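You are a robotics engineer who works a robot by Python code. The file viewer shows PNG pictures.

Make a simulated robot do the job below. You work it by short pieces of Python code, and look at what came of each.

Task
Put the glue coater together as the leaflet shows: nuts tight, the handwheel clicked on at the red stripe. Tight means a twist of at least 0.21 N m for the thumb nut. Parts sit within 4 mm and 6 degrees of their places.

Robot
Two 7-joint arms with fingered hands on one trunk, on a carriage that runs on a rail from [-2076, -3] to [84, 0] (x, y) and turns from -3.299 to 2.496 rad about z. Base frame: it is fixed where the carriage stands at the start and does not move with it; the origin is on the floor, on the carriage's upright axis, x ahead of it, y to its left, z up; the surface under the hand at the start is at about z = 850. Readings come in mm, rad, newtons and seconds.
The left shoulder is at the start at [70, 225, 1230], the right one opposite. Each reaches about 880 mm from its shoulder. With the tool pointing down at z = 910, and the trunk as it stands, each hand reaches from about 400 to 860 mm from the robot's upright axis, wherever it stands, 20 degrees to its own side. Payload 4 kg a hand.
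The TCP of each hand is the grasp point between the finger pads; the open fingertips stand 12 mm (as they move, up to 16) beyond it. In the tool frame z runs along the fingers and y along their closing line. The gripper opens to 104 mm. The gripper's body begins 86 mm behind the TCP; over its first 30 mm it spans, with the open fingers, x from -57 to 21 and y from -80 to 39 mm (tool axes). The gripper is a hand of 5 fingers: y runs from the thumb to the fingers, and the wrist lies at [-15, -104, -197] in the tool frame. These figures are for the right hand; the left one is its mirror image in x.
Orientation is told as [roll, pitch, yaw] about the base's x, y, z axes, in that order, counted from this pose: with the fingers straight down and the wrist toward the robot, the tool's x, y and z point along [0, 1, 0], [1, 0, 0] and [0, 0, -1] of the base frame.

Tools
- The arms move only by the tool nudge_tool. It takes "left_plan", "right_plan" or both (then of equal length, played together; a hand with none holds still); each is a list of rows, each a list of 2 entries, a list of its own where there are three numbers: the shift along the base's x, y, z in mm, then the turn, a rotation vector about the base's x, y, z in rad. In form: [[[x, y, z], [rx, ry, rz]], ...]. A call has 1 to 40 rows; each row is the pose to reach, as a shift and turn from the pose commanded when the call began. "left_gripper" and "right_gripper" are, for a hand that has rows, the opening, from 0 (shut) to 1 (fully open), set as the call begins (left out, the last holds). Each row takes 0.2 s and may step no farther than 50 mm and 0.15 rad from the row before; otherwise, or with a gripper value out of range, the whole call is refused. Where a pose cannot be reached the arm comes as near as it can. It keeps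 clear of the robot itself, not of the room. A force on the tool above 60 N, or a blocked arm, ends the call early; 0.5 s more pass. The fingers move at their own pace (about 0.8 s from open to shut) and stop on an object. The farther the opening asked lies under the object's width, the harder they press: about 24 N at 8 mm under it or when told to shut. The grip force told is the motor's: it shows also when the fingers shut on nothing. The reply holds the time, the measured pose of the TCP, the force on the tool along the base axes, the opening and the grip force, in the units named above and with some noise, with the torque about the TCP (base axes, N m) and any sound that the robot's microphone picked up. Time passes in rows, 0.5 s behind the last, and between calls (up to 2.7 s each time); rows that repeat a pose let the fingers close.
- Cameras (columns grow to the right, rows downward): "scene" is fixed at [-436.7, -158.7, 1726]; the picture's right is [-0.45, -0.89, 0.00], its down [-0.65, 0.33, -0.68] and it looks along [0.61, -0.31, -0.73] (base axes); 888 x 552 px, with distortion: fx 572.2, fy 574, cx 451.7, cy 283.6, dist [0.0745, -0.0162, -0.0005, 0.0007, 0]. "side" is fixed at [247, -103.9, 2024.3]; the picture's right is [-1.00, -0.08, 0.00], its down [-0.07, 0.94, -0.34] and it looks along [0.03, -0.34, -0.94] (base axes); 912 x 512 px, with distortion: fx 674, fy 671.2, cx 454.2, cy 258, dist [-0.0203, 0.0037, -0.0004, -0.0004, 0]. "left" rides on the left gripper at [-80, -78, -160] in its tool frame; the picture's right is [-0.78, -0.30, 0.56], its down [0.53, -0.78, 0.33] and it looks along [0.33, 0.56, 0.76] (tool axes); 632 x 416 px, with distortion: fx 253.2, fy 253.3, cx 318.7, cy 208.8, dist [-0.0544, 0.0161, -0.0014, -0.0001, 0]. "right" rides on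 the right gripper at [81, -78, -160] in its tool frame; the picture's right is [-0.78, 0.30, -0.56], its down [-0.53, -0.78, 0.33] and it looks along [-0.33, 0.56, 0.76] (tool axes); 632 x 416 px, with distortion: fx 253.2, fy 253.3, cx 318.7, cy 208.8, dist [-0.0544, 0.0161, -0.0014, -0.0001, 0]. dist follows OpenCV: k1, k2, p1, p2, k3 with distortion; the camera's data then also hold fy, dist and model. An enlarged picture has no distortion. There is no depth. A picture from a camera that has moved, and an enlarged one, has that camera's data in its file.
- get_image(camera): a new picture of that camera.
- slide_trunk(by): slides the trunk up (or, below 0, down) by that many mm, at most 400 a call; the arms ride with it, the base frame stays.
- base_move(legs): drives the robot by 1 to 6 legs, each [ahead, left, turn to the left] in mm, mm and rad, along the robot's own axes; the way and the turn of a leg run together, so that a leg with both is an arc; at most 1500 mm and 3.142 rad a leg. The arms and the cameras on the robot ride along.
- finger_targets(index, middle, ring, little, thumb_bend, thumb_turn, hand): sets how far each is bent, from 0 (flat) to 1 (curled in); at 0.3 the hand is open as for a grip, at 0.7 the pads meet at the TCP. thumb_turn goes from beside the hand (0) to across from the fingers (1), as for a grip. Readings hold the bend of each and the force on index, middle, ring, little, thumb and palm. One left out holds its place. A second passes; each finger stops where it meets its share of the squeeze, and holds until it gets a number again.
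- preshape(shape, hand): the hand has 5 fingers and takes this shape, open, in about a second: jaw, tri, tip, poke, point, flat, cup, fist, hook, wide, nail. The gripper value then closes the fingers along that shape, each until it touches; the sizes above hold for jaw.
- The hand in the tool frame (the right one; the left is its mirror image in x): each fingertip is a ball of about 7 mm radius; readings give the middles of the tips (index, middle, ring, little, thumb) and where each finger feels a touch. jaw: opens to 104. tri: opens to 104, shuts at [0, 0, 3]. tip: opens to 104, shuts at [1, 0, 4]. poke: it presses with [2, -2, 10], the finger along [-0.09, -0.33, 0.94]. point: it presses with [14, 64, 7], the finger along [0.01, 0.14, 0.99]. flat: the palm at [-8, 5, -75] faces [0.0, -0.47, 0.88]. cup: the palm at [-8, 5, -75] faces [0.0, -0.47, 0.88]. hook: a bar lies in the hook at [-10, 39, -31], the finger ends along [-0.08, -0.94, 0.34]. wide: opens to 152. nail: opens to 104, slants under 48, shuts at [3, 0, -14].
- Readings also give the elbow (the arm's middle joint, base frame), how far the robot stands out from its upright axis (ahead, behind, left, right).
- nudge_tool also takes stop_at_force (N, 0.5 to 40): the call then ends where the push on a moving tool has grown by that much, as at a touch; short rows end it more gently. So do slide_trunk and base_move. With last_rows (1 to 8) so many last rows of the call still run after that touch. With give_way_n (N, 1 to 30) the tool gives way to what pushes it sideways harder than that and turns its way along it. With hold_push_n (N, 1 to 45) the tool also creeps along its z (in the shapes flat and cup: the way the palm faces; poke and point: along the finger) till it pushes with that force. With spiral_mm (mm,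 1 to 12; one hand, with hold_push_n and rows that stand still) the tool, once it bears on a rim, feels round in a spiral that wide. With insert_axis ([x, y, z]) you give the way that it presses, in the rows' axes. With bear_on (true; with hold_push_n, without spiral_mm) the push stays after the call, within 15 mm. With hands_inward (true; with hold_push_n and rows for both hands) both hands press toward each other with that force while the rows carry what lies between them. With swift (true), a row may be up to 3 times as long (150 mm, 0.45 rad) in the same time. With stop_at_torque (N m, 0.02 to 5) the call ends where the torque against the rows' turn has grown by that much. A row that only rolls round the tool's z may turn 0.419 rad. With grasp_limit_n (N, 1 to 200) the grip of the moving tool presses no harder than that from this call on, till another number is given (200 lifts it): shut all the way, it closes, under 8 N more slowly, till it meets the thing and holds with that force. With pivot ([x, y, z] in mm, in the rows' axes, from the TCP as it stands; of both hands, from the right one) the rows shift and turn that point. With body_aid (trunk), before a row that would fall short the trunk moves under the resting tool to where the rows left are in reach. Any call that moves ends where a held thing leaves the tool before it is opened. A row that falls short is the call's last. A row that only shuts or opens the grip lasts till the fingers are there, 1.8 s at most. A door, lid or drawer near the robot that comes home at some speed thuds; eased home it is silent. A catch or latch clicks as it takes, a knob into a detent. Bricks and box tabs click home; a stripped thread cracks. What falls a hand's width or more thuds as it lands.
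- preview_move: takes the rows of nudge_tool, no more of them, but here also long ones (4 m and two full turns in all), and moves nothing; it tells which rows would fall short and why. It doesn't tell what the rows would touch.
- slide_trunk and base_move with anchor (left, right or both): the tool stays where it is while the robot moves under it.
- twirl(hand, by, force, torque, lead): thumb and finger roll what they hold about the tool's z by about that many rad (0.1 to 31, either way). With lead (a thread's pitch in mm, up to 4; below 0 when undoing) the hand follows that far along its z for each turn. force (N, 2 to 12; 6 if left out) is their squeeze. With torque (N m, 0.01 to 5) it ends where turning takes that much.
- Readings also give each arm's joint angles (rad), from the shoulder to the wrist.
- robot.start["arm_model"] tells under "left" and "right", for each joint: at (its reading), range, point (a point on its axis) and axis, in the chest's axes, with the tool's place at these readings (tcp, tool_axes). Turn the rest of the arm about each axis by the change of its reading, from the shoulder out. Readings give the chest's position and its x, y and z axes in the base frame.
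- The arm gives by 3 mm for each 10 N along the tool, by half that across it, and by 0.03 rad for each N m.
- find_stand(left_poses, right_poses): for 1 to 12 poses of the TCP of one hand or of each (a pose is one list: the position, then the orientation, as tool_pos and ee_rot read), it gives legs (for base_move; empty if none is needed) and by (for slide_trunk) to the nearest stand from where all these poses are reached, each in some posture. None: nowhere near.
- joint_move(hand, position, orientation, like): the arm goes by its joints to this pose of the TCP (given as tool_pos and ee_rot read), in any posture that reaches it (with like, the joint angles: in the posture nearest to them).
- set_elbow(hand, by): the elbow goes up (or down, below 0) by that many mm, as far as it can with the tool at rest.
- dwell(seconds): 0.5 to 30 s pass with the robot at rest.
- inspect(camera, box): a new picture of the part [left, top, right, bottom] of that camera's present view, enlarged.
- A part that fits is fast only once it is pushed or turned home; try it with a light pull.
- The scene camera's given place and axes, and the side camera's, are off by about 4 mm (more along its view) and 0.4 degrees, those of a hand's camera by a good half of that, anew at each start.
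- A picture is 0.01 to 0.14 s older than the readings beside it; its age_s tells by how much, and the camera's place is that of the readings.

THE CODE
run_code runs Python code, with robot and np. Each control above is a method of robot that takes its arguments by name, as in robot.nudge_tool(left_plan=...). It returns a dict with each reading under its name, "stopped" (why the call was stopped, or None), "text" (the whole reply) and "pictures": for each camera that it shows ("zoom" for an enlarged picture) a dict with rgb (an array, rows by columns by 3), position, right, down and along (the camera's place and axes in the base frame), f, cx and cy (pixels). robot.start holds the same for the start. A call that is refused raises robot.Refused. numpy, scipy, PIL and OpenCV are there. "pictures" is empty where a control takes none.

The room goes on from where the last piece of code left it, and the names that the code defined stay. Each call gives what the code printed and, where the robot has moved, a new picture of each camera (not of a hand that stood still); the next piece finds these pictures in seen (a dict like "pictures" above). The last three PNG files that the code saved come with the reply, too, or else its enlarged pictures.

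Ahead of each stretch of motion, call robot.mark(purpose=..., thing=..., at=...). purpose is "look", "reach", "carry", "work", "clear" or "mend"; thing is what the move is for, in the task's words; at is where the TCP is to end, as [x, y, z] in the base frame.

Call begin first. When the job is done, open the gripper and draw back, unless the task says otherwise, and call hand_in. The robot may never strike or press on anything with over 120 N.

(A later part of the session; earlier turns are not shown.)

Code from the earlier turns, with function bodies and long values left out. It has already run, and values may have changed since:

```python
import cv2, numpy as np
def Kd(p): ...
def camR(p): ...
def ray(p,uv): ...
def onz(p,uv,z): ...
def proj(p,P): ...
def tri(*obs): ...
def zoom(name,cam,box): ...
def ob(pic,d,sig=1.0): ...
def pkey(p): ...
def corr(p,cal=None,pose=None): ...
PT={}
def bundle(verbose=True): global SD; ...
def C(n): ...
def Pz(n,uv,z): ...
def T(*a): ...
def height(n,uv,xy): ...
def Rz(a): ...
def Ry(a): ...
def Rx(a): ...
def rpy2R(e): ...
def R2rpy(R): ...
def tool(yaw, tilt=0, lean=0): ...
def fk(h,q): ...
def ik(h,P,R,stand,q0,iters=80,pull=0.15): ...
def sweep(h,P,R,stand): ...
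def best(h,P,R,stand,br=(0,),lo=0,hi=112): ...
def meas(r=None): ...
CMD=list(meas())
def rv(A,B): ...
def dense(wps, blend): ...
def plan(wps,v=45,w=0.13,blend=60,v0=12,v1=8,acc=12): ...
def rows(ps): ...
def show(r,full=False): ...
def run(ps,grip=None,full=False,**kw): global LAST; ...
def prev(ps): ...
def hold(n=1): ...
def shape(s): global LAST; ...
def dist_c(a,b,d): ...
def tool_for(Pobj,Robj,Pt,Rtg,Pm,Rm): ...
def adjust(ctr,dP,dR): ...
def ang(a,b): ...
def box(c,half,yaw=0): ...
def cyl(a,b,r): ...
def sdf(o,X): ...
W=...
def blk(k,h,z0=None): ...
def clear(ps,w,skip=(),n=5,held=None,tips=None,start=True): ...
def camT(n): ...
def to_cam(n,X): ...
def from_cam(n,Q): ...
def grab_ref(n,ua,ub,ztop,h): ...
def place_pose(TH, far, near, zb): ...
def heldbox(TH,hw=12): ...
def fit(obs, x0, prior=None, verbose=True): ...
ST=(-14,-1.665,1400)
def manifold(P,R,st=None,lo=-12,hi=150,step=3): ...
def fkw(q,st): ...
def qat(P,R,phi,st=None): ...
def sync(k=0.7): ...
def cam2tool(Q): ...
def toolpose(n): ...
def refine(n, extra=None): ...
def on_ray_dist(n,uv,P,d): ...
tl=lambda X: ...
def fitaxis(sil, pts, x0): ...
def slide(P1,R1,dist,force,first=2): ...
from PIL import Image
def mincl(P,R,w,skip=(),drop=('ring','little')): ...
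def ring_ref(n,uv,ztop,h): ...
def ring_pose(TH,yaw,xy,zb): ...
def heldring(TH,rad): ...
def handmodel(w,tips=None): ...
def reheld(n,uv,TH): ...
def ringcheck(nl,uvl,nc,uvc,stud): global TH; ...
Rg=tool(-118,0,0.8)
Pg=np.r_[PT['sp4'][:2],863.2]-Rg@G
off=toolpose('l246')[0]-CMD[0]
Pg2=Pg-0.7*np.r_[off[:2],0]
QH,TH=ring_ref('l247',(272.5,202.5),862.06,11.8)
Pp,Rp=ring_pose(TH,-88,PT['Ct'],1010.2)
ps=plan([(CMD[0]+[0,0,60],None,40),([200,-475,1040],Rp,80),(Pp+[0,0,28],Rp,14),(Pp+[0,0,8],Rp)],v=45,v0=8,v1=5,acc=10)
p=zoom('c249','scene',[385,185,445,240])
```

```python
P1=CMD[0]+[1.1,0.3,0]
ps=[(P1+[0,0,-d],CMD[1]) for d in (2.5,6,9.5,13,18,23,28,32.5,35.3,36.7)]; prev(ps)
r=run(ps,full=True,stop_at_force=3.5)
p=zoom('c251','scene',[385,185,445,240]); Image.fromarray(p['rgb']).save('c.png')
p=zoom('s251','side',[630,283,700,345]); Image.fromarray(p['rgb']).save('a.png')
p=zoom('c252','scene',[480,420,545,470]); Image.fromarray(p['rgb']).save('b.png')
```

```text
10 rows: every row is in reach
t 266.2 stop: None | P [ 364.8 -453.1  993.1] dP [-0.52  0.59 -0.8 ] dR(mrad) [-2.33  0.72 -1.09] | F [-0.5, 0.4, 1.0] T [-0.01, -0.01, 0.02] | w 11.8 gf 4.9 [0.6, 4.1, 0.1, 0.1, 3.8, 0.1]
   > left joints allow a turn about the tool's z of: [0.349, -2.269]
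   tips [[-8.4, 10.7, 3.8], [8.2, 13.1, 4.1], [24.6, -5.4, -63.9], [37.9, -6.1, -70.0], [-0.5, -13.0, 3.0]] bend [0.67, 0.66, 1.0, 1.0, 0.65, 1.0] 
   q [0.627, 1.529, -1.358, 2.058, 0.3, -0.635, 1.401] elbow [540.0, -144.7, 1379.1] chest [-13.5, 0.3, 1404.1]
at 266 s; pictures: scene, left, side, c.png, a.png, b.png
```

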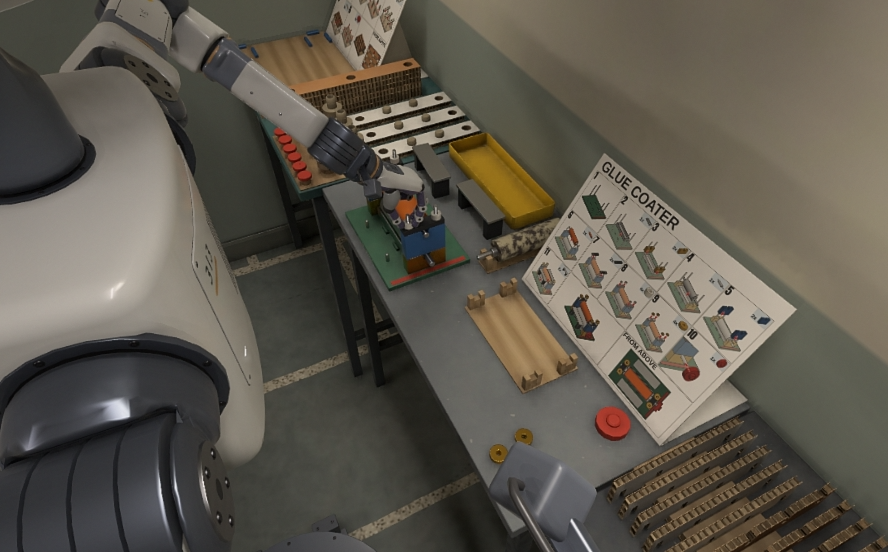

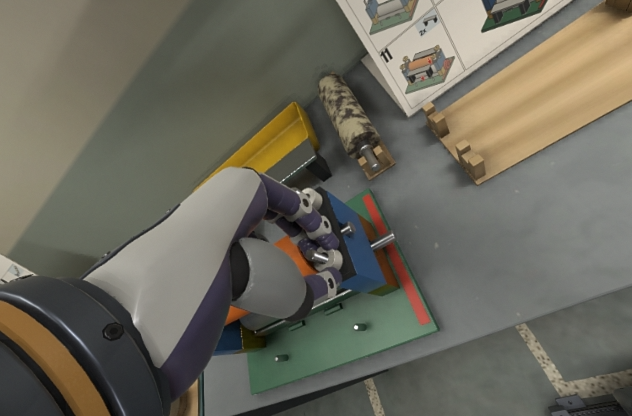

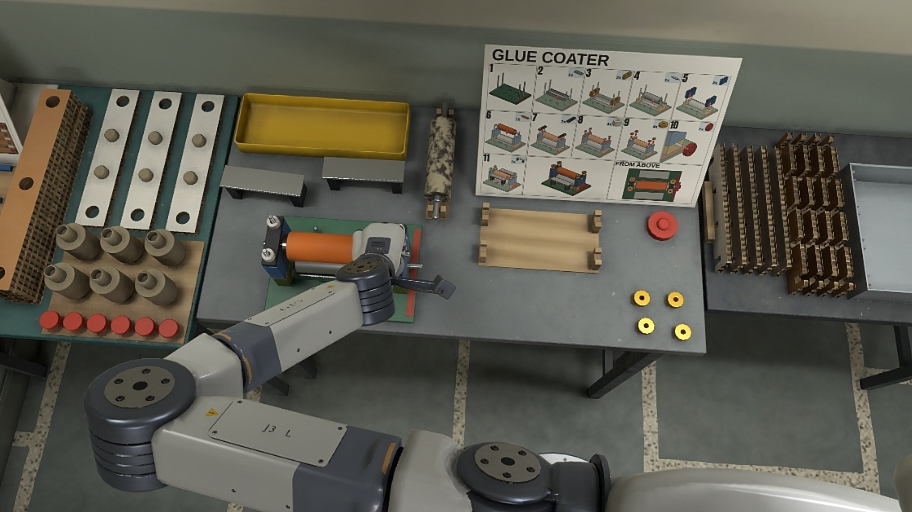

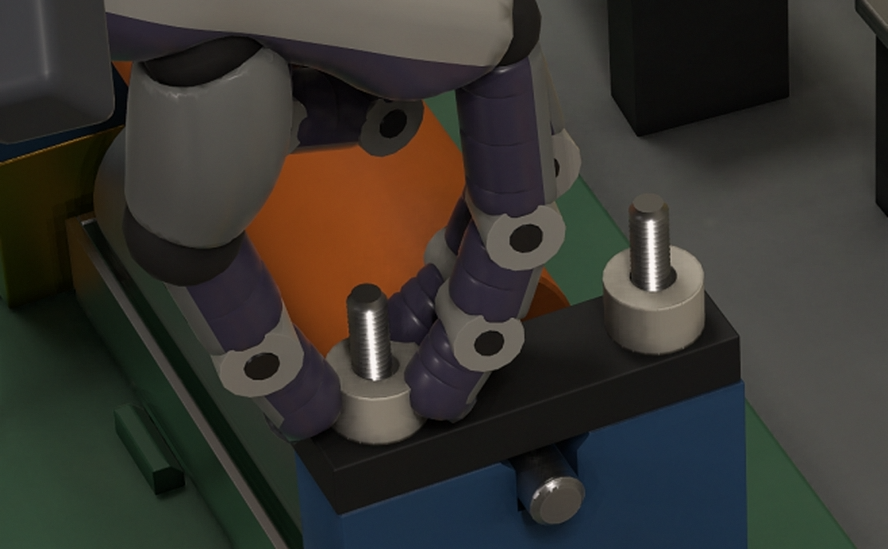

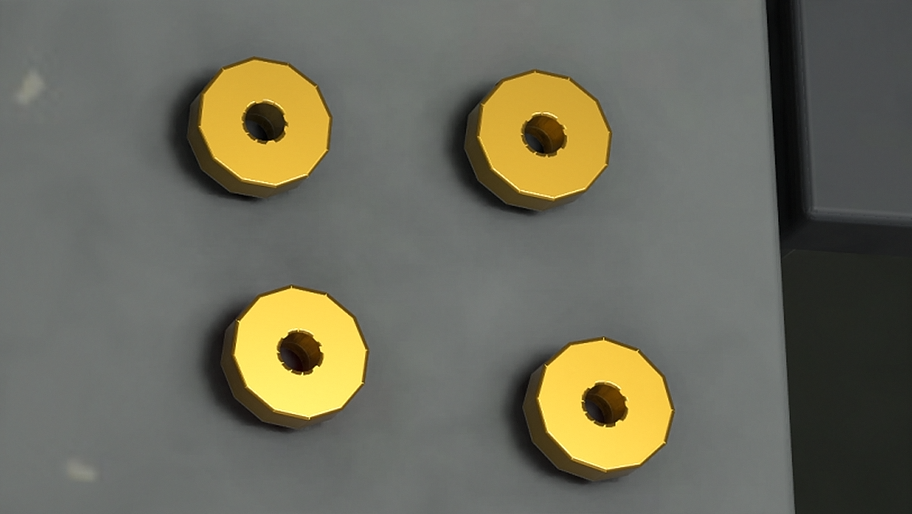

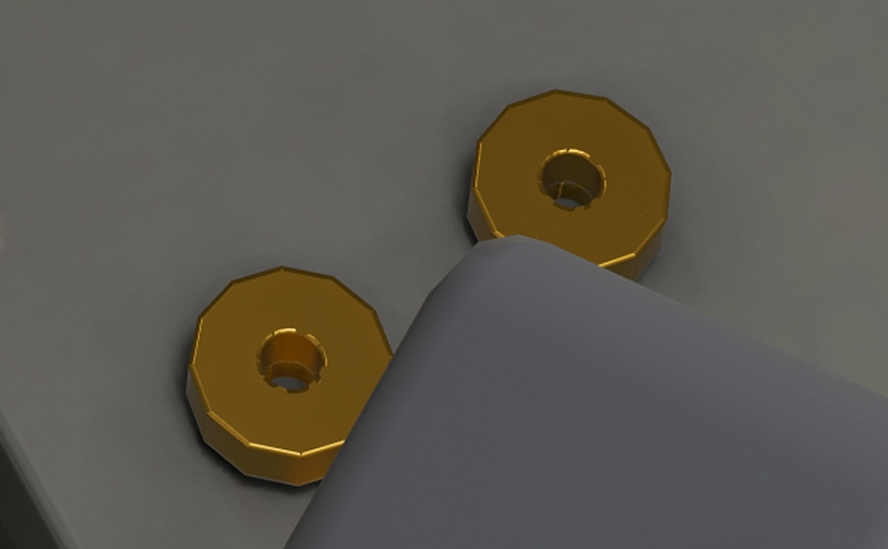

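```python
W['sp4']=cyl(np.r_[PT['Ct'][:2],981.1],np.r_[PT['Ct'][:2],993],11)
print([np.round(np.degrees(np.arctan2(*(Pz('s251',uv,864.3)-PT['n1'])[1::-1])),0) for uv in [(255,57),(331,126),(274,186),(199,121)]])
SHAPE='tip'
gone=[]
for k in ['n1','n3','n2','n4']:
    print(k,[(y,)+mincl(np.r_[PT[k][:2],863.5],tool(y,0,0.8),42,skip=['bench',k]+gone,drop=('zz',)) for y in (-135,-105,-75,-60,-50,-45)]); gone.append(k)
for k in ['n1','n3','n2','n4']:
    print(k,[(y,np.round(best('left',np.r_[PT[k][:2],863.5],tool(y),ST),2).tolist()) for y in (-105,-75,-50,-45)])
for k in 'ABCD':
    print(k,[(y,np.round(best('left',np.r_[PT[k+'t'][:2],1012],tool(y),ST),2).tolist()) for y in (-105,-90,-75,-60,-45,-30,-15)])
SHAPE='tri'
```

```text
[np.float64(-83.0), np.float64(-180.0), np.float64(97.0), np.float64(3.0)]
n1 [(-135, 14.5, 'n2', 'index2'), (-105, 3.0, 'n3', 'thumb3'), (-75, -1.2, 'n3', 'thumb3'), (-60, 3.2, 'n3', 'thumb3'), (-50, 7.6, 'n3', 'thumb3'), (-45, 10.0, 'n3', 'thumb3')]
n3 [(-135, 18.2, 'n2', 'index1'), (-105, 21.4, 'n2', 'index1'), (-75, 36.8, 'n2', 'index2'), (-60, 30.0, 'n4', 'thumb3'), (-50, 24.7, 'n4', 'thumb3'), (-45, 22.2, 'n4', 'thumb3')]
n2 [(-135, 26.6, 'n4', 'thumb3'), (-105, 11.8, 'n4', 'thumb3'), (-75, 6.6, 'n4', 'thumb3'), (-60, 9.9, 'n4', 'thumb3'), (-50, 13.7, 'n4', 'thumb3'), (-45, 16.0, 'n4', 'thumb3')]
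n4 [(-135, 126.9, 'hw', 'curled'), (-105, 124.6, 'post12-531', 'curled'), (-75, 128.7, 'post12-531', 'curled'), (-60, 133.0, 'hw', 'index0'), (-50, 135.4, 'hw', 'index0'), (-45, 136.1, 'post12-531', 'curled')]
n1 [(-105, [0.72, 2.0, 64.0]), (-75, [0.55, 6.0, 76.0]), (-50, [0.4, 2.0, 84.0]), (-45, [0.37, 2.0, 84.0])]
n3 [(-105, [0.72, 2.0, 56.0]), (-75, [0.49, 2.0, 84.0]), (-50, [0.35, 6.0, 84.0]), (-45, [0.33, 6.0, 84.0])]
n2 [(-105, [0.55, 2.0, 60.0]), (-75, [0.39, 2.0, 56.0]), (-50, [0.24, 2.0, 56.0]), (-45, [0.21, 2.0, 56.0])]
n4 [(-105, [0.54, 2.0, 52.0]), (-75, [0.38, 2.0, 48.0]), (-50, [0.24, 2.0, 52.0]), (-45, [0.21, 2.0, 52.0])]
A [(-105, [0.85, 1.0, 56.0]), (-90, [0.85, 6.0, 48.0]), (-75, [0.85, 1.0, 48.0]), (-60, [0.81, 4.0, 44.0]), (-45, [0.77, 4.0, 52.0]), (-30, [0.73, 6.0, 72.0]), (-15, [0.8, 4.0, 108.0])]
B [(-105, [1.02, 6.0, 68.0]), (-90, [1.0, 1.0, 60.0]), (-75, [0.99, 6.0, 56.0]), (-60, [0.98, 4.0, 112.0]), (-45, [0.95, 4.0, 80.0]), (-30, [0.95, 4.0, 104.0]), (-15, [0.83, 6.0, 108.0])]
C [(-105, [0.49, 4.0, 20.0]), (-90, [0.43, 4.0, 4.0]), (-75, [0.38, 4.0, 0.0]), (-60, [0.36, 4.0, 0.0]), (-45, [0.37, 4.0, 0.0]), (-30, [0.41, 4.0, 92.0]), (-15, [0.44, 6.0, 108.0])]
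D [(-105, [0.66, 4.0, 32.0]), (-90, [0.59, 4.0, 20.0]), (-75, [0.55, 4.0, 8.0]), (-60, [0.54, 4.0, 8.0]), (-45, [0.55, 4.0, 80.0]), (-30, [0.58, 3.0, 108.0]), (-15, [0.5, 6.0, 108.0])]
at 266 s; pictures: none, as the robot has not moved
```

```python
Rg=tool(-45,0,0.8); Pg=np.r_[PT['n1'][:2],863.5]
ps1=hold(2)+plan([(CMD[0]+[0,0,42],None,20),([260,-456,1032],None,60),(Pg+[10,0,105],Rg,55),(Pg+[0,0,36],Rg)],v=45,v0=10,v1=8)
prev(ps1+[(Pg,Rg)]); clear(ps1,33,n=8,start=False)
robot.mark(purpose='reach',thing='brass thumb nut',at=[float(v) for v in Pg])
r=run(ps1,grip=0.32,full=True)
shape('tip'); SHAPE='tip'
p=zoom('l253','left',[250,150,500,400]); Image.fromarray(p['rgb']).save('a.png')
p=zoom('c253','scene',[355,135,465,255]); Image.fromarray(p['rgb']).save('c.png')
print({k:np.round(proj(C('l253'),PT[k])[0],1).tolist() for k in ['n1','n2','n3','n4','hw']})
```

```text
18 rows: every row is in reach
clearance: p2 1.6 middle2 r1 | sp4 5.5 index2 r1 | orange 7.6 middle2 r1 | studD 9.4 middle1 r1 | sp3 11.8 middle1 r1 | studC 12.6 index2 r1 | b2 13.6 middle2 r1 | orangeS 16.7 middle2 r1
t 270.9 stop: None | P [ -73.3 -463.1  898.7] dP [-0.54  1.14 -0.8 ] dR(mrad) [-4.27 -0.01 -7.65] | F [-0.2, 0.4, -0.1] T [0.02, 0.02, 0.02] | w 33.9 gf 0.0 [0.1, 0.1, 0.0, 0.0, 0.0, 0.0]
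   > left joints allow a turn about the tool's z of: [2.269, -1.047]
   tips [[-9.0, 23.1, 3.7], [8.3, 24.2, 4.2], [25.3, -7.5, -55.9], [35.3, -7.4, -62.8], [0.3, -24.9, 2.7]] bend [0.57, 0.57, 0.95, 0.96, 0.57, 1.0] 
   q [0.679, 0.021, -1.41, 1.342, 0.117, -1.84, 2.112] elbow [173.4, -306.0, 1143.1] chest [-14.0, 0.3, 1404.4]
t 271.8 stop: None | P [ -73.1 -464.7  899.2] dP [-0.34 -0.46 -0.3 ] dR(mrad) [-5.69 -1.42 -7.65] | F [-0.9, -0.4, 0.5] T [-0.03, 0.0, -0.01] | w 102.8 gf 0.0 [0.0, 0.0, 0.0, 0.0, 0.1, 0.0]
   tips [[-1.6, 58.2, 3.7], [9.2, -4.0, -43.7], [25.3, -7.5, -55.9], [35.3, -7.4, -62.8], [0.0, -58.4, 2.6]] bend [0.31, 0.91, 0.95, 0.96, 0.33, 0.98] 
   q [0.679, 0.023, -1.41, 1.344, 0.117, -1.84, 2.112] elbow [173.4, -306.0, 1143.1] chest [-13.5, 0.3, 1404.4]
{'n1': [266.3, 189.1], 'n2': [380.8, 228.5], 'n3': [244.2, 290.4], 'n4': [366.5, 384.3], 'hw': [418.1, -58.0]}
at 272 s; pictures: scene, left, side, a.png, c.png
```

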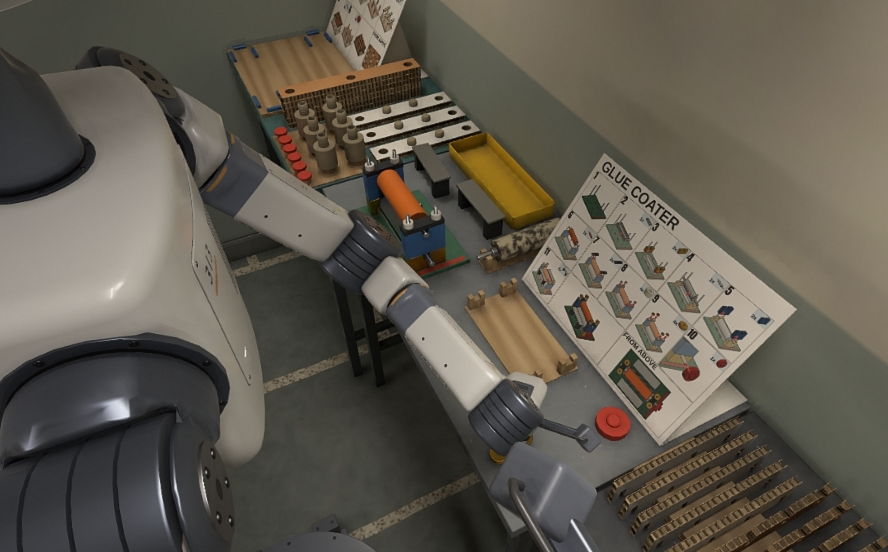

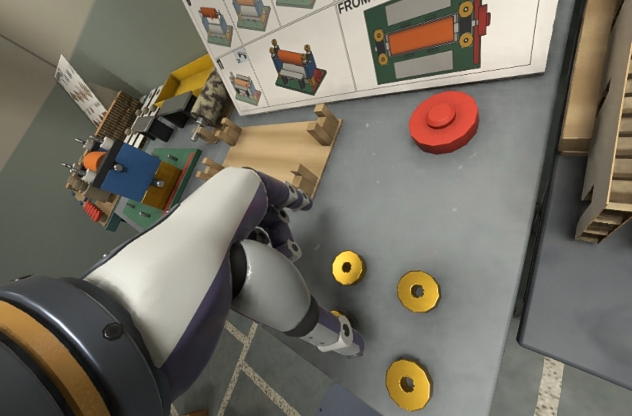

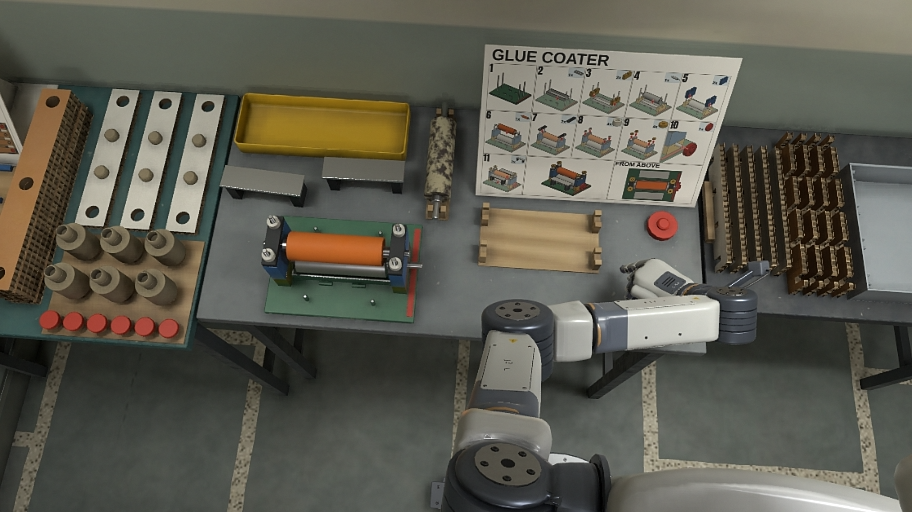

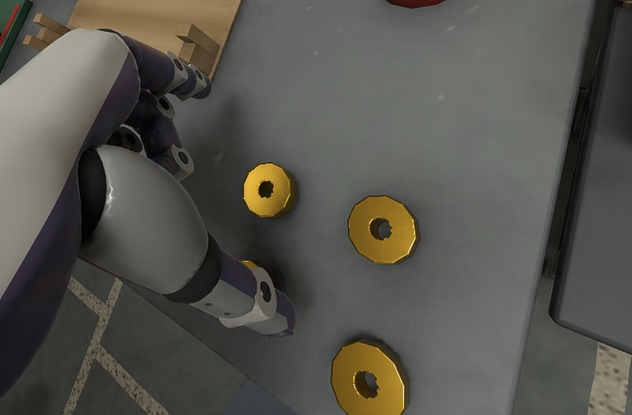

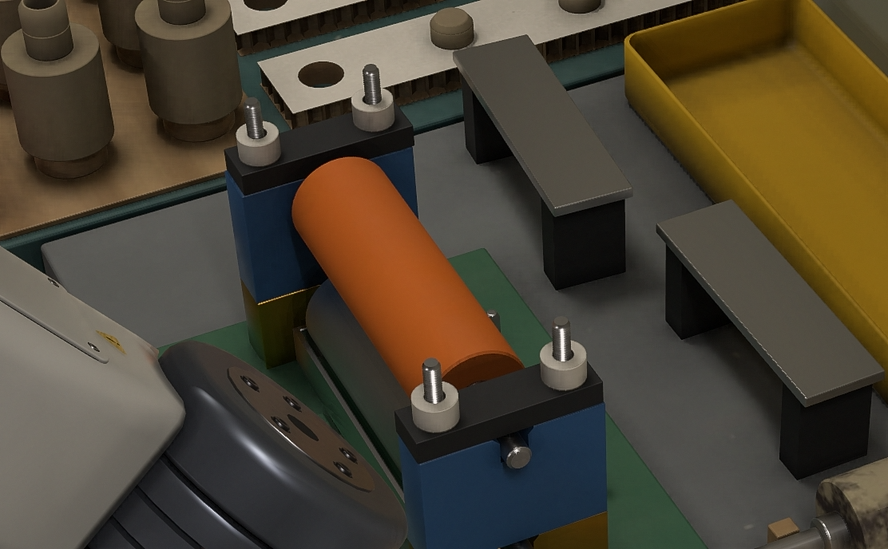

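```python
ob('l253',{'n1':(266,189.5),'n2':(381,229),'n4':(366.5,385)},1.3); refine('l253'); off=toolpose('l253')[0]-CMD[0]; print(off)
G=np.array([-0.5,0,0]); Rg=tool(-45,-0.2,-0.2)
Pg=np.r_[PT['n1'][:2],863.2]-Rg@G-0.7*np.r_[off[:2],0]
r=run([(np.r_[Pg[:2],z],Rg) for z in (896,890,883,876,870,866,863.8,863.2)],grip=0.41,full=True)
p=zoom('l254','left',[270,200,400,320]); Image.fromarray(p['rgb']).save('a.png')
p=zoom('l255','left',[250,150,500,400]); Image.fromarray(p['rgb']).save('b.png')
print({k:np.round(proj(C('l255'),PT[k])[0],1).tolist() for k in ['n1','n2','n3','n4','hw']})
```

```text
pose corr [ 0.03 -0.13  0.11  0.11  0.01 -0.03] res [0.2 0.1 0.1]
[0.99 0.94 1.58]
t 273.7 stop: None | P [ -72.8 -464.5  862.1] dP [ 0.3   0.04 -1.1 ] dR(mrad) [ 2.1  -5.65 -6.6 ] | F [0.0, 0.6, -0.2] T [0.01, -0.01, 0.02] | w 43.0 gf 0.1 [0.0, 0.1, 0.0, 0.0, 0.0, 0.0]
   > left joints allow a turn about the tool's z of: [2.269, -0.524]
   tips [[-0.2, 27.6, 4.3], [9.2, -4.4, -46.4], [25.0, -6.7, -54.7], [37.5, -7.9, -61.2], [-0.1, -29.1, 3.5]] bend [0.53, 0.93, 0.95, 0.96, 0.53, 1.0] 
   q [0.646, -0.002, -1.412, 1.223, 0.099, -1.73, 2.115] elbow [164.9, -295.3, 1136.8] chest [-13.6, 0.2, 1404.4]
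{'n1': [224.0, 178.8], 'n2': [349.3, 223.1], 'n3': [196.3, 295.2], 'n4': [328.9, 409.1], 'hw': [396.9, -108.5]}
at 274 s; pictures: scene, left, side, a.png, b.png
```

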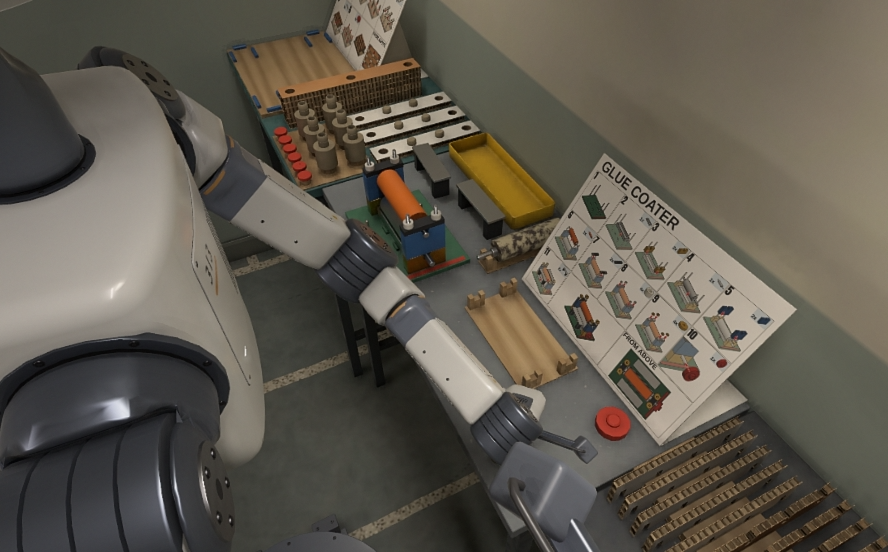

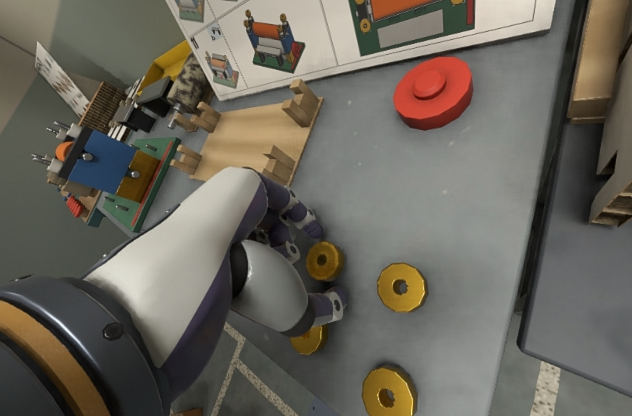

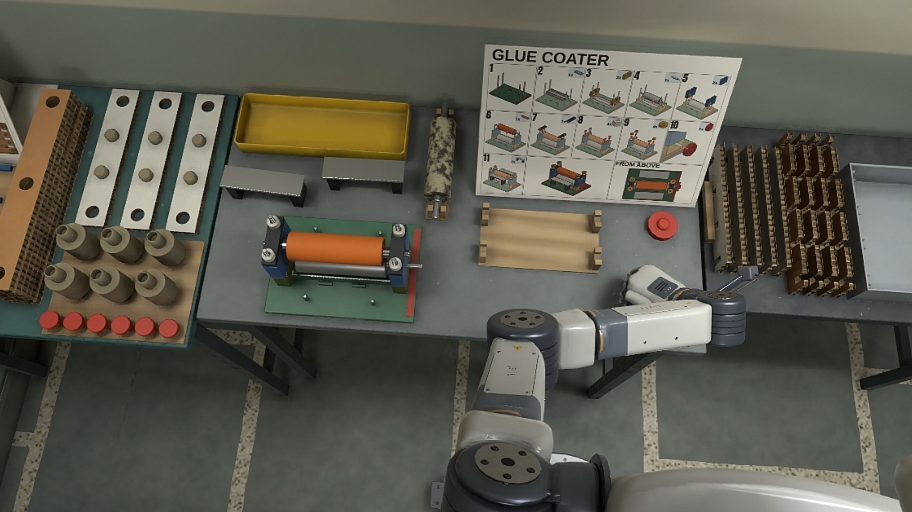

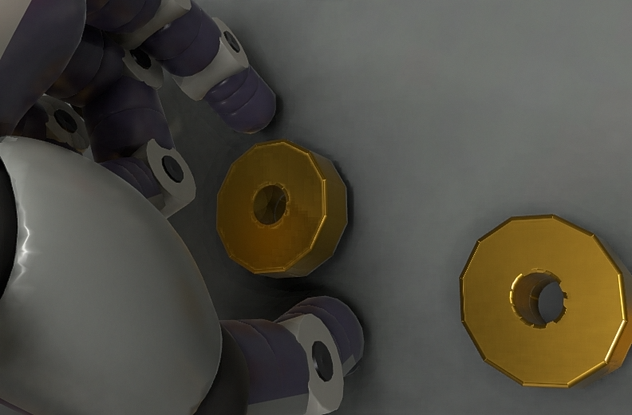

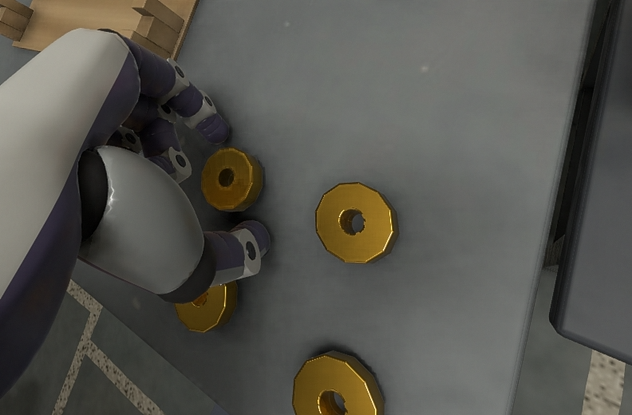

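```python
ob('l255',{'n1':(226.5,177),'n2':(352,221.5)},1.3); ob('l254',{'n1':(270.5,206),'n2':(539,298)},2); refine('l255')
QH,TH=ring_ref('l254',(270.5,206),864.76,14.4)
print([np.round(np.degrees(np.arctan2(*(Pz('l254',uv,864.3)-PT['n1'])[1::-1])),0) for uv in [(326,180),(326,216),(311,249),(286,271)]])
print('side height',height('l254',(346,185),Pz('l254',(326,180),864.0)[:2]),height('l254',(347,221),Pz('l254',(326,216),864.0)[:2]))
```

```text
pose corr [-0.92  0.5  -0.06 -0.24 -0.54  0.25] res [0.5 0.1 0.6 0.5]
hole [ -73.03 -464.08  864.76] in tool [-0.05 -0.56 -0.91] [-0.07 -0.54 13.49] hand off CMD [0.49 0.11 0.65]
[np.float64(-141.0), np.float64(-172.0), np.float64(158.0), np.float64(128.0)]
side height (np.float64(855.5796604176896), np.float64(0.6173541490352268)) (np.float64(855.0715777749017), np.float64(0.42723837994537434))
at 274 s; pictures: none, as the robot has not moved
```

```python
r=run(hold(5),grip=0.15,full=True,grasp_limit_n=10)
p=zoom('l256','left',[270,200,400,320]); Image.fromarray(p['rgb']).save('a.png')
```

```text
t 275.5 stop: None | P [ -72.7 -464.5  861.8] dP [ 0.4   0.04 -1.4 ] dR(mrad) [ 2.1  -5.65 -6.6 ] | F [-0.2, 1.1, -0.5] T [0.04, 0.02, 0.0] | w 24.8 gf 9.5 [7.9, 0.1, 0.0, 0.1, 8.0, 0.0]
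   > left_mean force: [-0.05, -0.2, 0.09]
   > right_mean force: [-0.08, 0.07, 0.21]
   > left joints allow a turn about the tool's z of: [2.269, -0.524]
   tips [[0.5, 18.6, 4.0], [9.7, -3.1, -57.0], [24.5, -5.8, -64.9], [37.7, -5.8, -69.9], [-0.1, -19.4, 2.4]] bend [0.61, 1.0, 1.0, 1.0, 0.61, 1.0] 
   q [0.646, -0.002, -1.412, 1.222, 0.099, -1.728, 2.115] elbow [161.8, -294.6, 1133.7] chest [-13.6, 0.2, 1404.4]
at 276 s; pictures: scene, left, side, a.png
```

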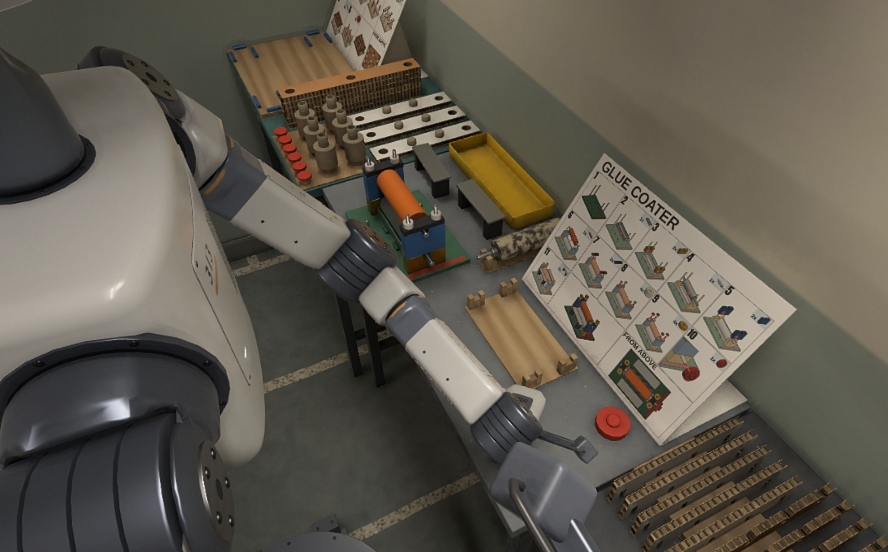

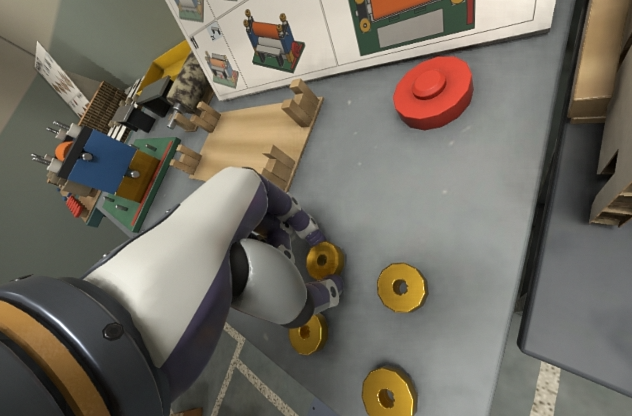

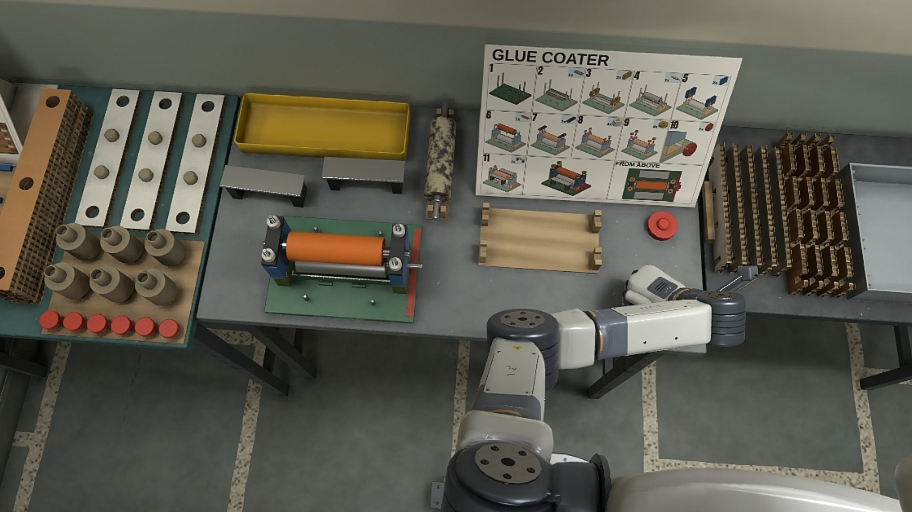

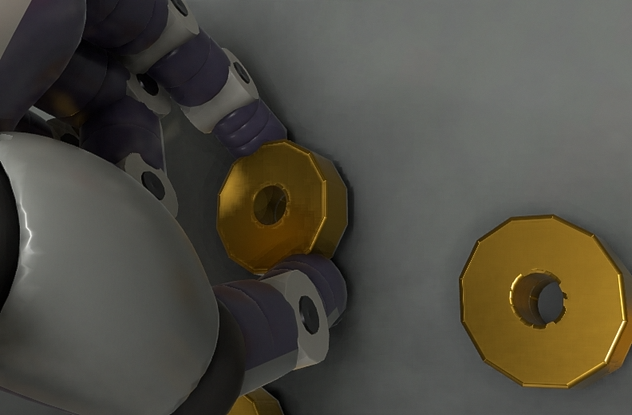

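```python
W.pop('n1',None)
Pp,Rp=ring_pose(TH,-45,PT['Bt'],1010.2); print(Pp,R2rpy(Rp))
ps=plan([(CMD[0]+[0,0,60],None,40),([230,-490,1042],Rp,80),(Pp+[0,0,26],Rp,14),(Pp+[0,0,7],Rp)],v=45,v0=8,v1=5,acc=10)
prev(ps+[(Pp+[0,0,-10],Rp),(Pp+[0,0,-18],Rp)]); clear(ps,26,held=heldring(TH,15),n=6,skip=('bench',))
clear([(Pp,Rp),(Pp+[0,0,-17.2],Rp)],42,start=False)
robot.mark(purpose='carry',thing='brass thumb nut',at=[float(Pp[0]),float(Pp[1]),1022])
r=run(ps,full=True)
p=zoom('l257','left',[270,200,400,320]); Image.fromarray(p['rgb']).save('a.png')
p=zoom('l258','left',[280,200,632,416]); Image.fromarray(p['rgb']).save('b.png')
p=zoom('c257','scene',[365,125,425,180]); Image.fromarray(p['rgb']).save('c.png')
for n in ['l257','l258','c257']: print({k:np.round(proj(C(n),PT[k])[0],1).tolist() for k in ['At','Bt','pinA','pinB','pinC','pinD']})
```

```text
[ 574.75 -514.68 1023.69] [ 0.    0.   -0.79]
22 rows: every row is in reach
clearance: studB 10.6 HELD r20 | n3 13.1 thumb3 r1 | studD 21.1 HELD r13 | n2 24.0 thumb3 r1 | sp1 24.3 HELD r20 | studC 34.0 HELD r13
clearance: orange 12.2 thumb3 r1 | sp1 13.0 thumb3 r1 | p1 16.8 thumb3 r1 | studB 16.9 thumb3 r1 | sp2 27.6 thumb3 r1
t 280.0 stop: None | P [ 575.2 -515.1 1029.6] dP [ 0.45 -0.42 -1.09] dR(mrad) [ 1.06 -0.01 -6.6 ] | F [0.4, 0.4, -0.9] T [0.03, 0.0, -0.01] | w 25.8 gf 9.8 [8.6, 0.0, 0.1, 0.0, 8.5, 0.1]
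   > left joints allow a turn about the tool's z of: [0.524, -2.269]
   tips [[-0.5, 17.3, 2.7], [8.7, -2.3, -59.9], [25.2, -4.7, -65.7], [37.0, -6.0, -71.6], [0.5, -19.5, 2.0]] bend [0.61, 1.0, 1.0, 1.0, 0.6, 1.0] 
   q [0.565, 1.517, -1.056, 1.587, 0.782, -0.815, 1.384] elbow [537.5, -150.0, 1379.1] chest [-14.8, 1.0, 1402.9]
{'At': [234.2, 473.5], 'Bt': [318.4, 218.4], 'pinA': [552.4, 641.0], 'pinB': [665.7, 219.8], 'pinC': [1100.4, 986.9], 'pinD': [1200.2, 374.9]}
{'At': [55.9, 260.1], 'Bt': [98.2, 131.7], 'pinA': [216.1, 344.5], 'pinB': [273.1, 132.4], 'pinC': [492.0, 518.6], 'pinD': [542.2, 210.5]}
{'At': [173.4, 322.7], 'Bt': [434.1, 248.5], 'pinA': [159.8, 954.9], 'pinB': [698.7, 784.8], 'pinC': [362.0, 1290.9], 'pinD': [926.0, 1101.0]}
at 280 s; pictures: scene, left, side, a.png, b.png, c.png
```

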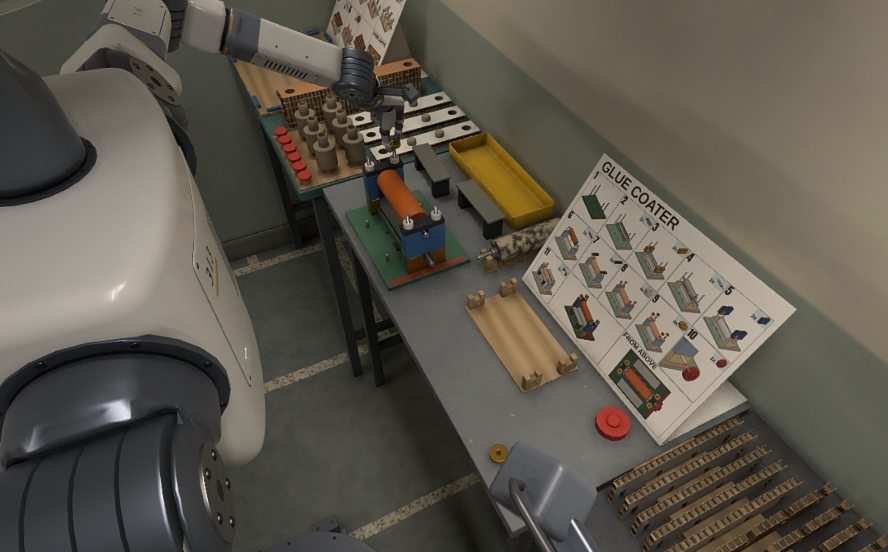

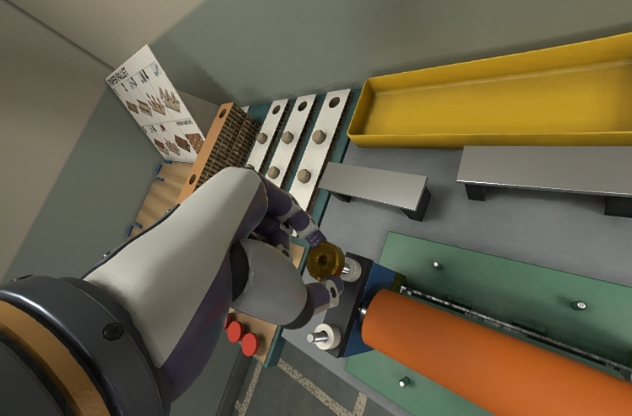

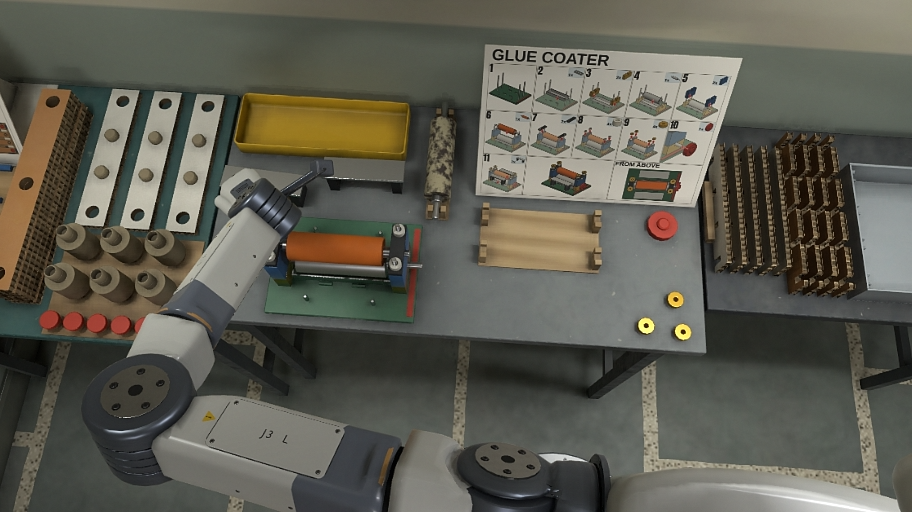

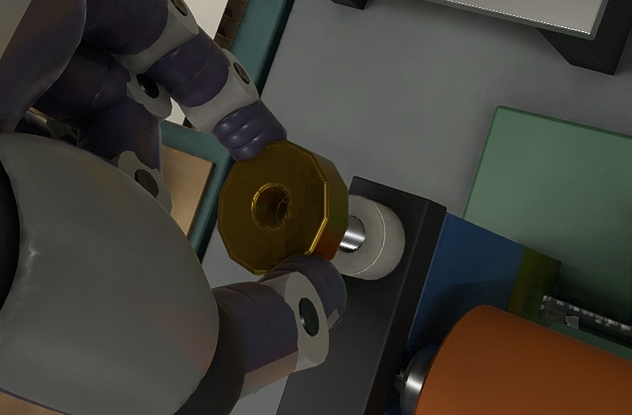

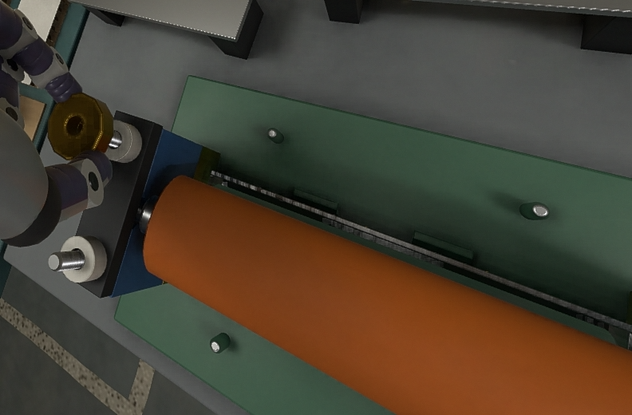

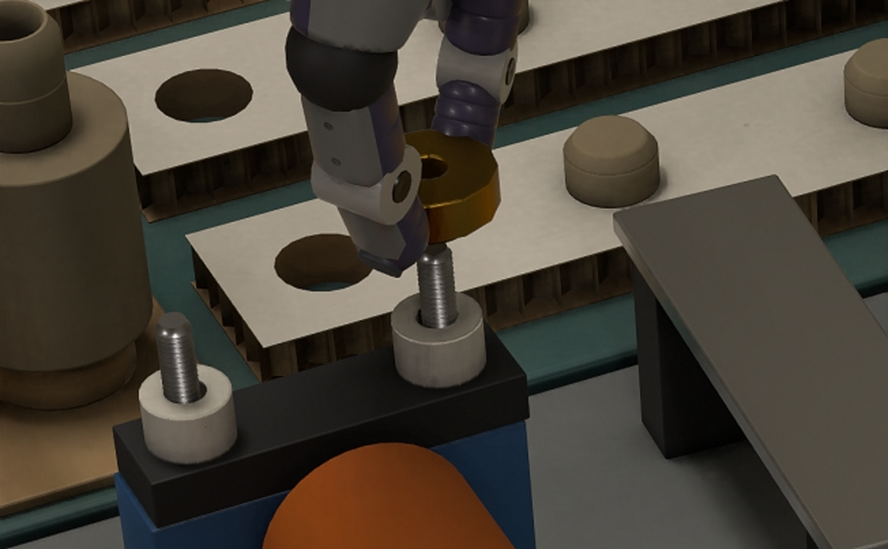

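```python
ob('l258',{'At':(55.3,261.5),'pinA':(215.3,346),'pinB':(272,133),'pinD':(541.3,211)},1.3); refine('l258')
ringcheck('l257',(271.5,206.3),'c257',(428,167),'Bt')
```

```text
pose corr [ 0.27 -0.33  0.04  0.38  0.4   0.01] res [0.3 0.6 0.4 0.3]
in tool now [-0.26 -0.74 -0.91]
hand cam: top [-0.83  0.15 20.81] bottom [-0.82  0.15  6.41] hand off CMD [-0.55  0.16 -0.63]
two cams: top [-1.06  0.1  21.08] [0.1, 0.1]  scene on that height [-0.74 -0.07 20.81]
at 280 s; pictures: none, as the robot has not moved
```

```python
P1=CMD[0]+[0.7,-0.1,0]
ps=[(P1+[0,0,-d],CMD[1]) for d in (2,4,6,7.5,9,10.5,12,13.5,15)]
r=run(ps,full=True,stop_at_force=3)
p=zoom('l259','left',[270,200,400,320]); Image.fromarray(p['rgb']).save('a.png')
p=zoom('l260','left',[280,200,632,416]); Image.fromarray(p['rgb']).save('b.png')
p=zoom('c259','scene',[365,125,425,180]); Image.fromarray(p['rgb']).save('c.png')
for n in ['l260']: print({k:np.round(proj(C(n),PT[k])[0],1).tolist() for k in ['At','Bt','pinA','pinB','pinC','pinD']})
```

```text
t 282.1 stop: None | P [ 575.5 -514.7 1015.4] dP [ 0.05  0.08 -0.29] dR(mrad) [ 0.35 -0.71 -6.6 ] | F [0.4, 1.4, 0.9] T [0.03, 0.02, -0.03] | w 24.6 gf 10.4 [7.6, 0.1, 0.1, 0.0, 8.9, 0.0]
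   > left joints allow a turn about the tool's z of: [0.524, -2.269]
   tips [[-1.1, 17.8, 4.1], [8.7, -2.3, -59.9], [25.2, -4.7, -65.7], [37.0, -6.0, -71.6], [-1.5, -19.7, 2.6]] bend [0.61, 1.0, 1.0, 1.0, 0.61, 1.0] 
   q [0.552, 1.492, -1.063, 1.557, 0.757, -0.796, 1.398] elbow [536.8, -153.1, 1369.8] chest [-14.9, 1.2, 1402.9]
{'At': [38.4, 264.6], 'Bt': [84.1, 128.2], 'pinA': [210.8, 351.6], 'pinB': [270.5, 129.7], 'pinC': [503.0, 540.3], 'pinD': [554.9, 211.2]}
at 282 s; pictures: scene, left, side, a.png, b.png, c.png
```

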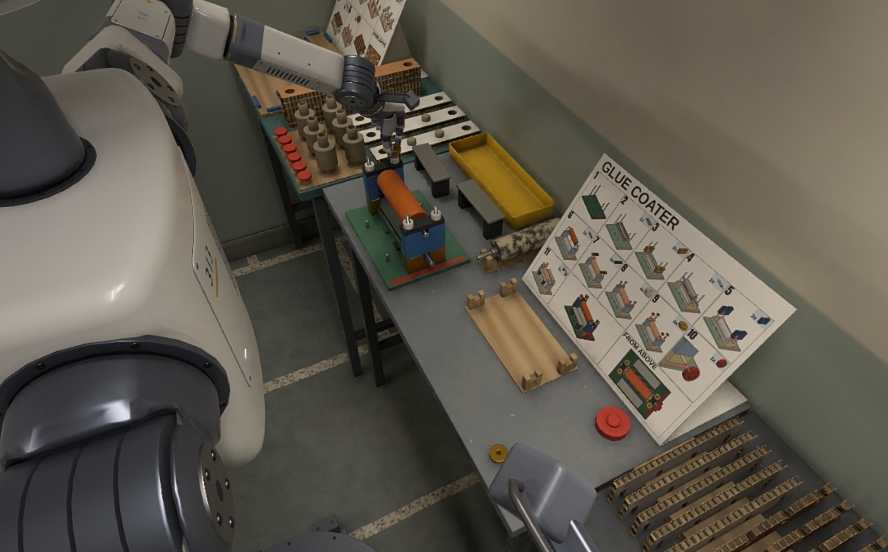

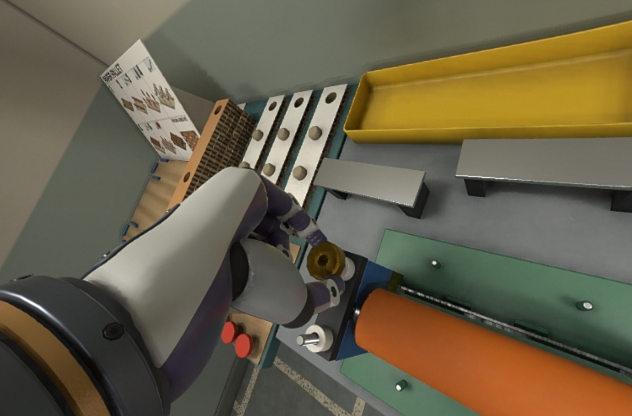

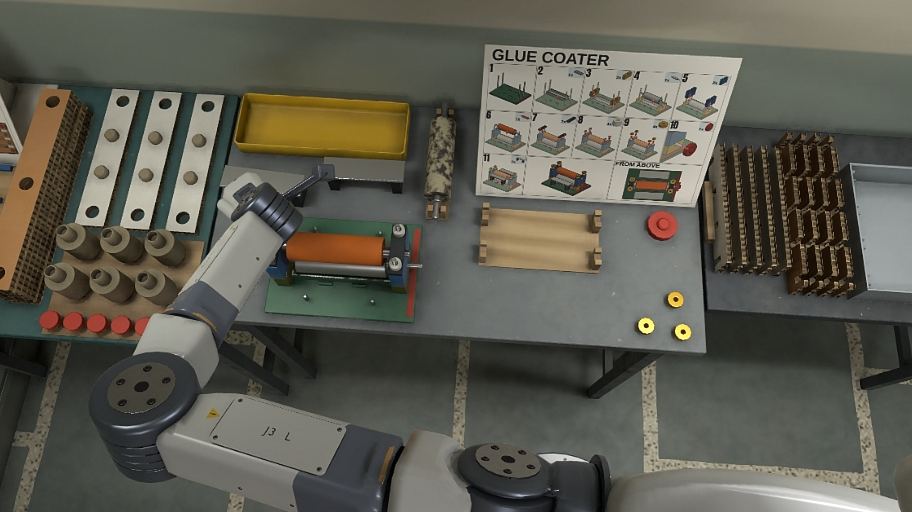

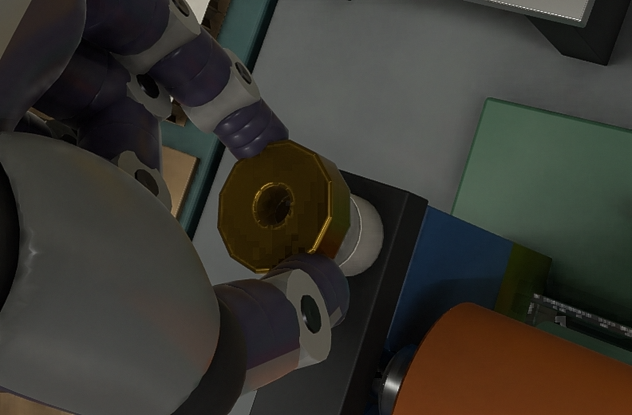

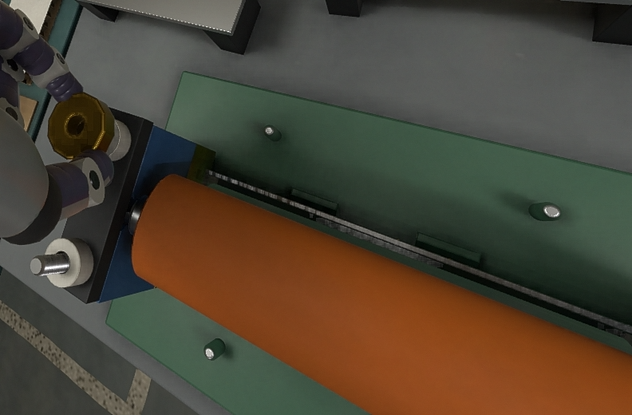

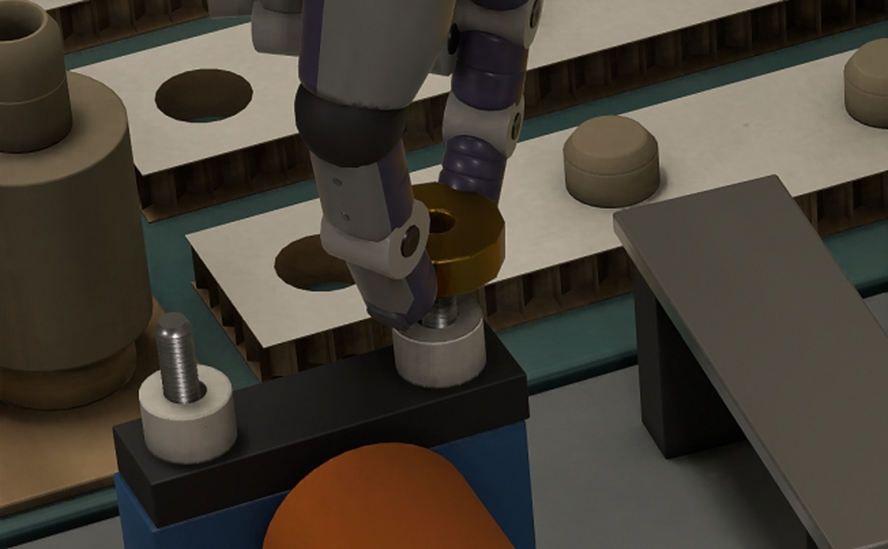

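```python
P1=CMD[0].copy()
ps=[(P1+[0,0,-d],CMD[1]) for d in (1.2,2.4,3.6,4.8,6,7.2,8.4,9.5)]
r=run(ps,full=True,stop_at_force=2.5)
p=zoom('l261','left',[270,200,400,320]); Image.fromarray(p['rgb']).save('a.png')
p=zoom('c261','scene',[365,125,425,180]); Image.fromarray(p['rgb']).save('c.png')
```

```text
(resync; short of aim by [-1.25  0.42 -4.51] )
t 284.0 stop: stopped in row 7 (left hand): the force on the tool changed by as much as was asked; the commanded pose now lies on the row's line, as far along as the tool got | P [ 576.7 -515.2 1010.7] dP [0. 0. 0.] dR(mrad) [ 0.35 -0.71 -6.6 ] | F [-1.2, -0.5, -0.1] T [0.02, 0.0, 0.01] | w 24.2 gf 10.3 [8.1, 0.0, 0.2, 0.0, 8.7, 0.0]
   > left joints allow a turn about the tool's z of: [0.349, -2.094]
   > stopped in row 7 (left hand): the force on the tool changed by as much as was asked; the commanded pose now lies on the row's line, as far along as the tool got
   tips [[-1.1, 17.8, 4.1], [8.7, -2.3, -59.9], [25.2, -4.7, -65.7], [37.0, -6.0, -71.6], [-1.5, -20.1, 2.8]] bend [0.61, 1.0, 1.0, 1.0, 0.61, 1.0] 
   q [0.545, 1.484, -1.066, 1.548, 0.745, -0.785, 1.408] elbow [537.9, -154.8, 1364.0] chest [-14.9, 1.2, 1402.9]
at 284 s; pictures: scene, left, side, a.png, c.png
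```

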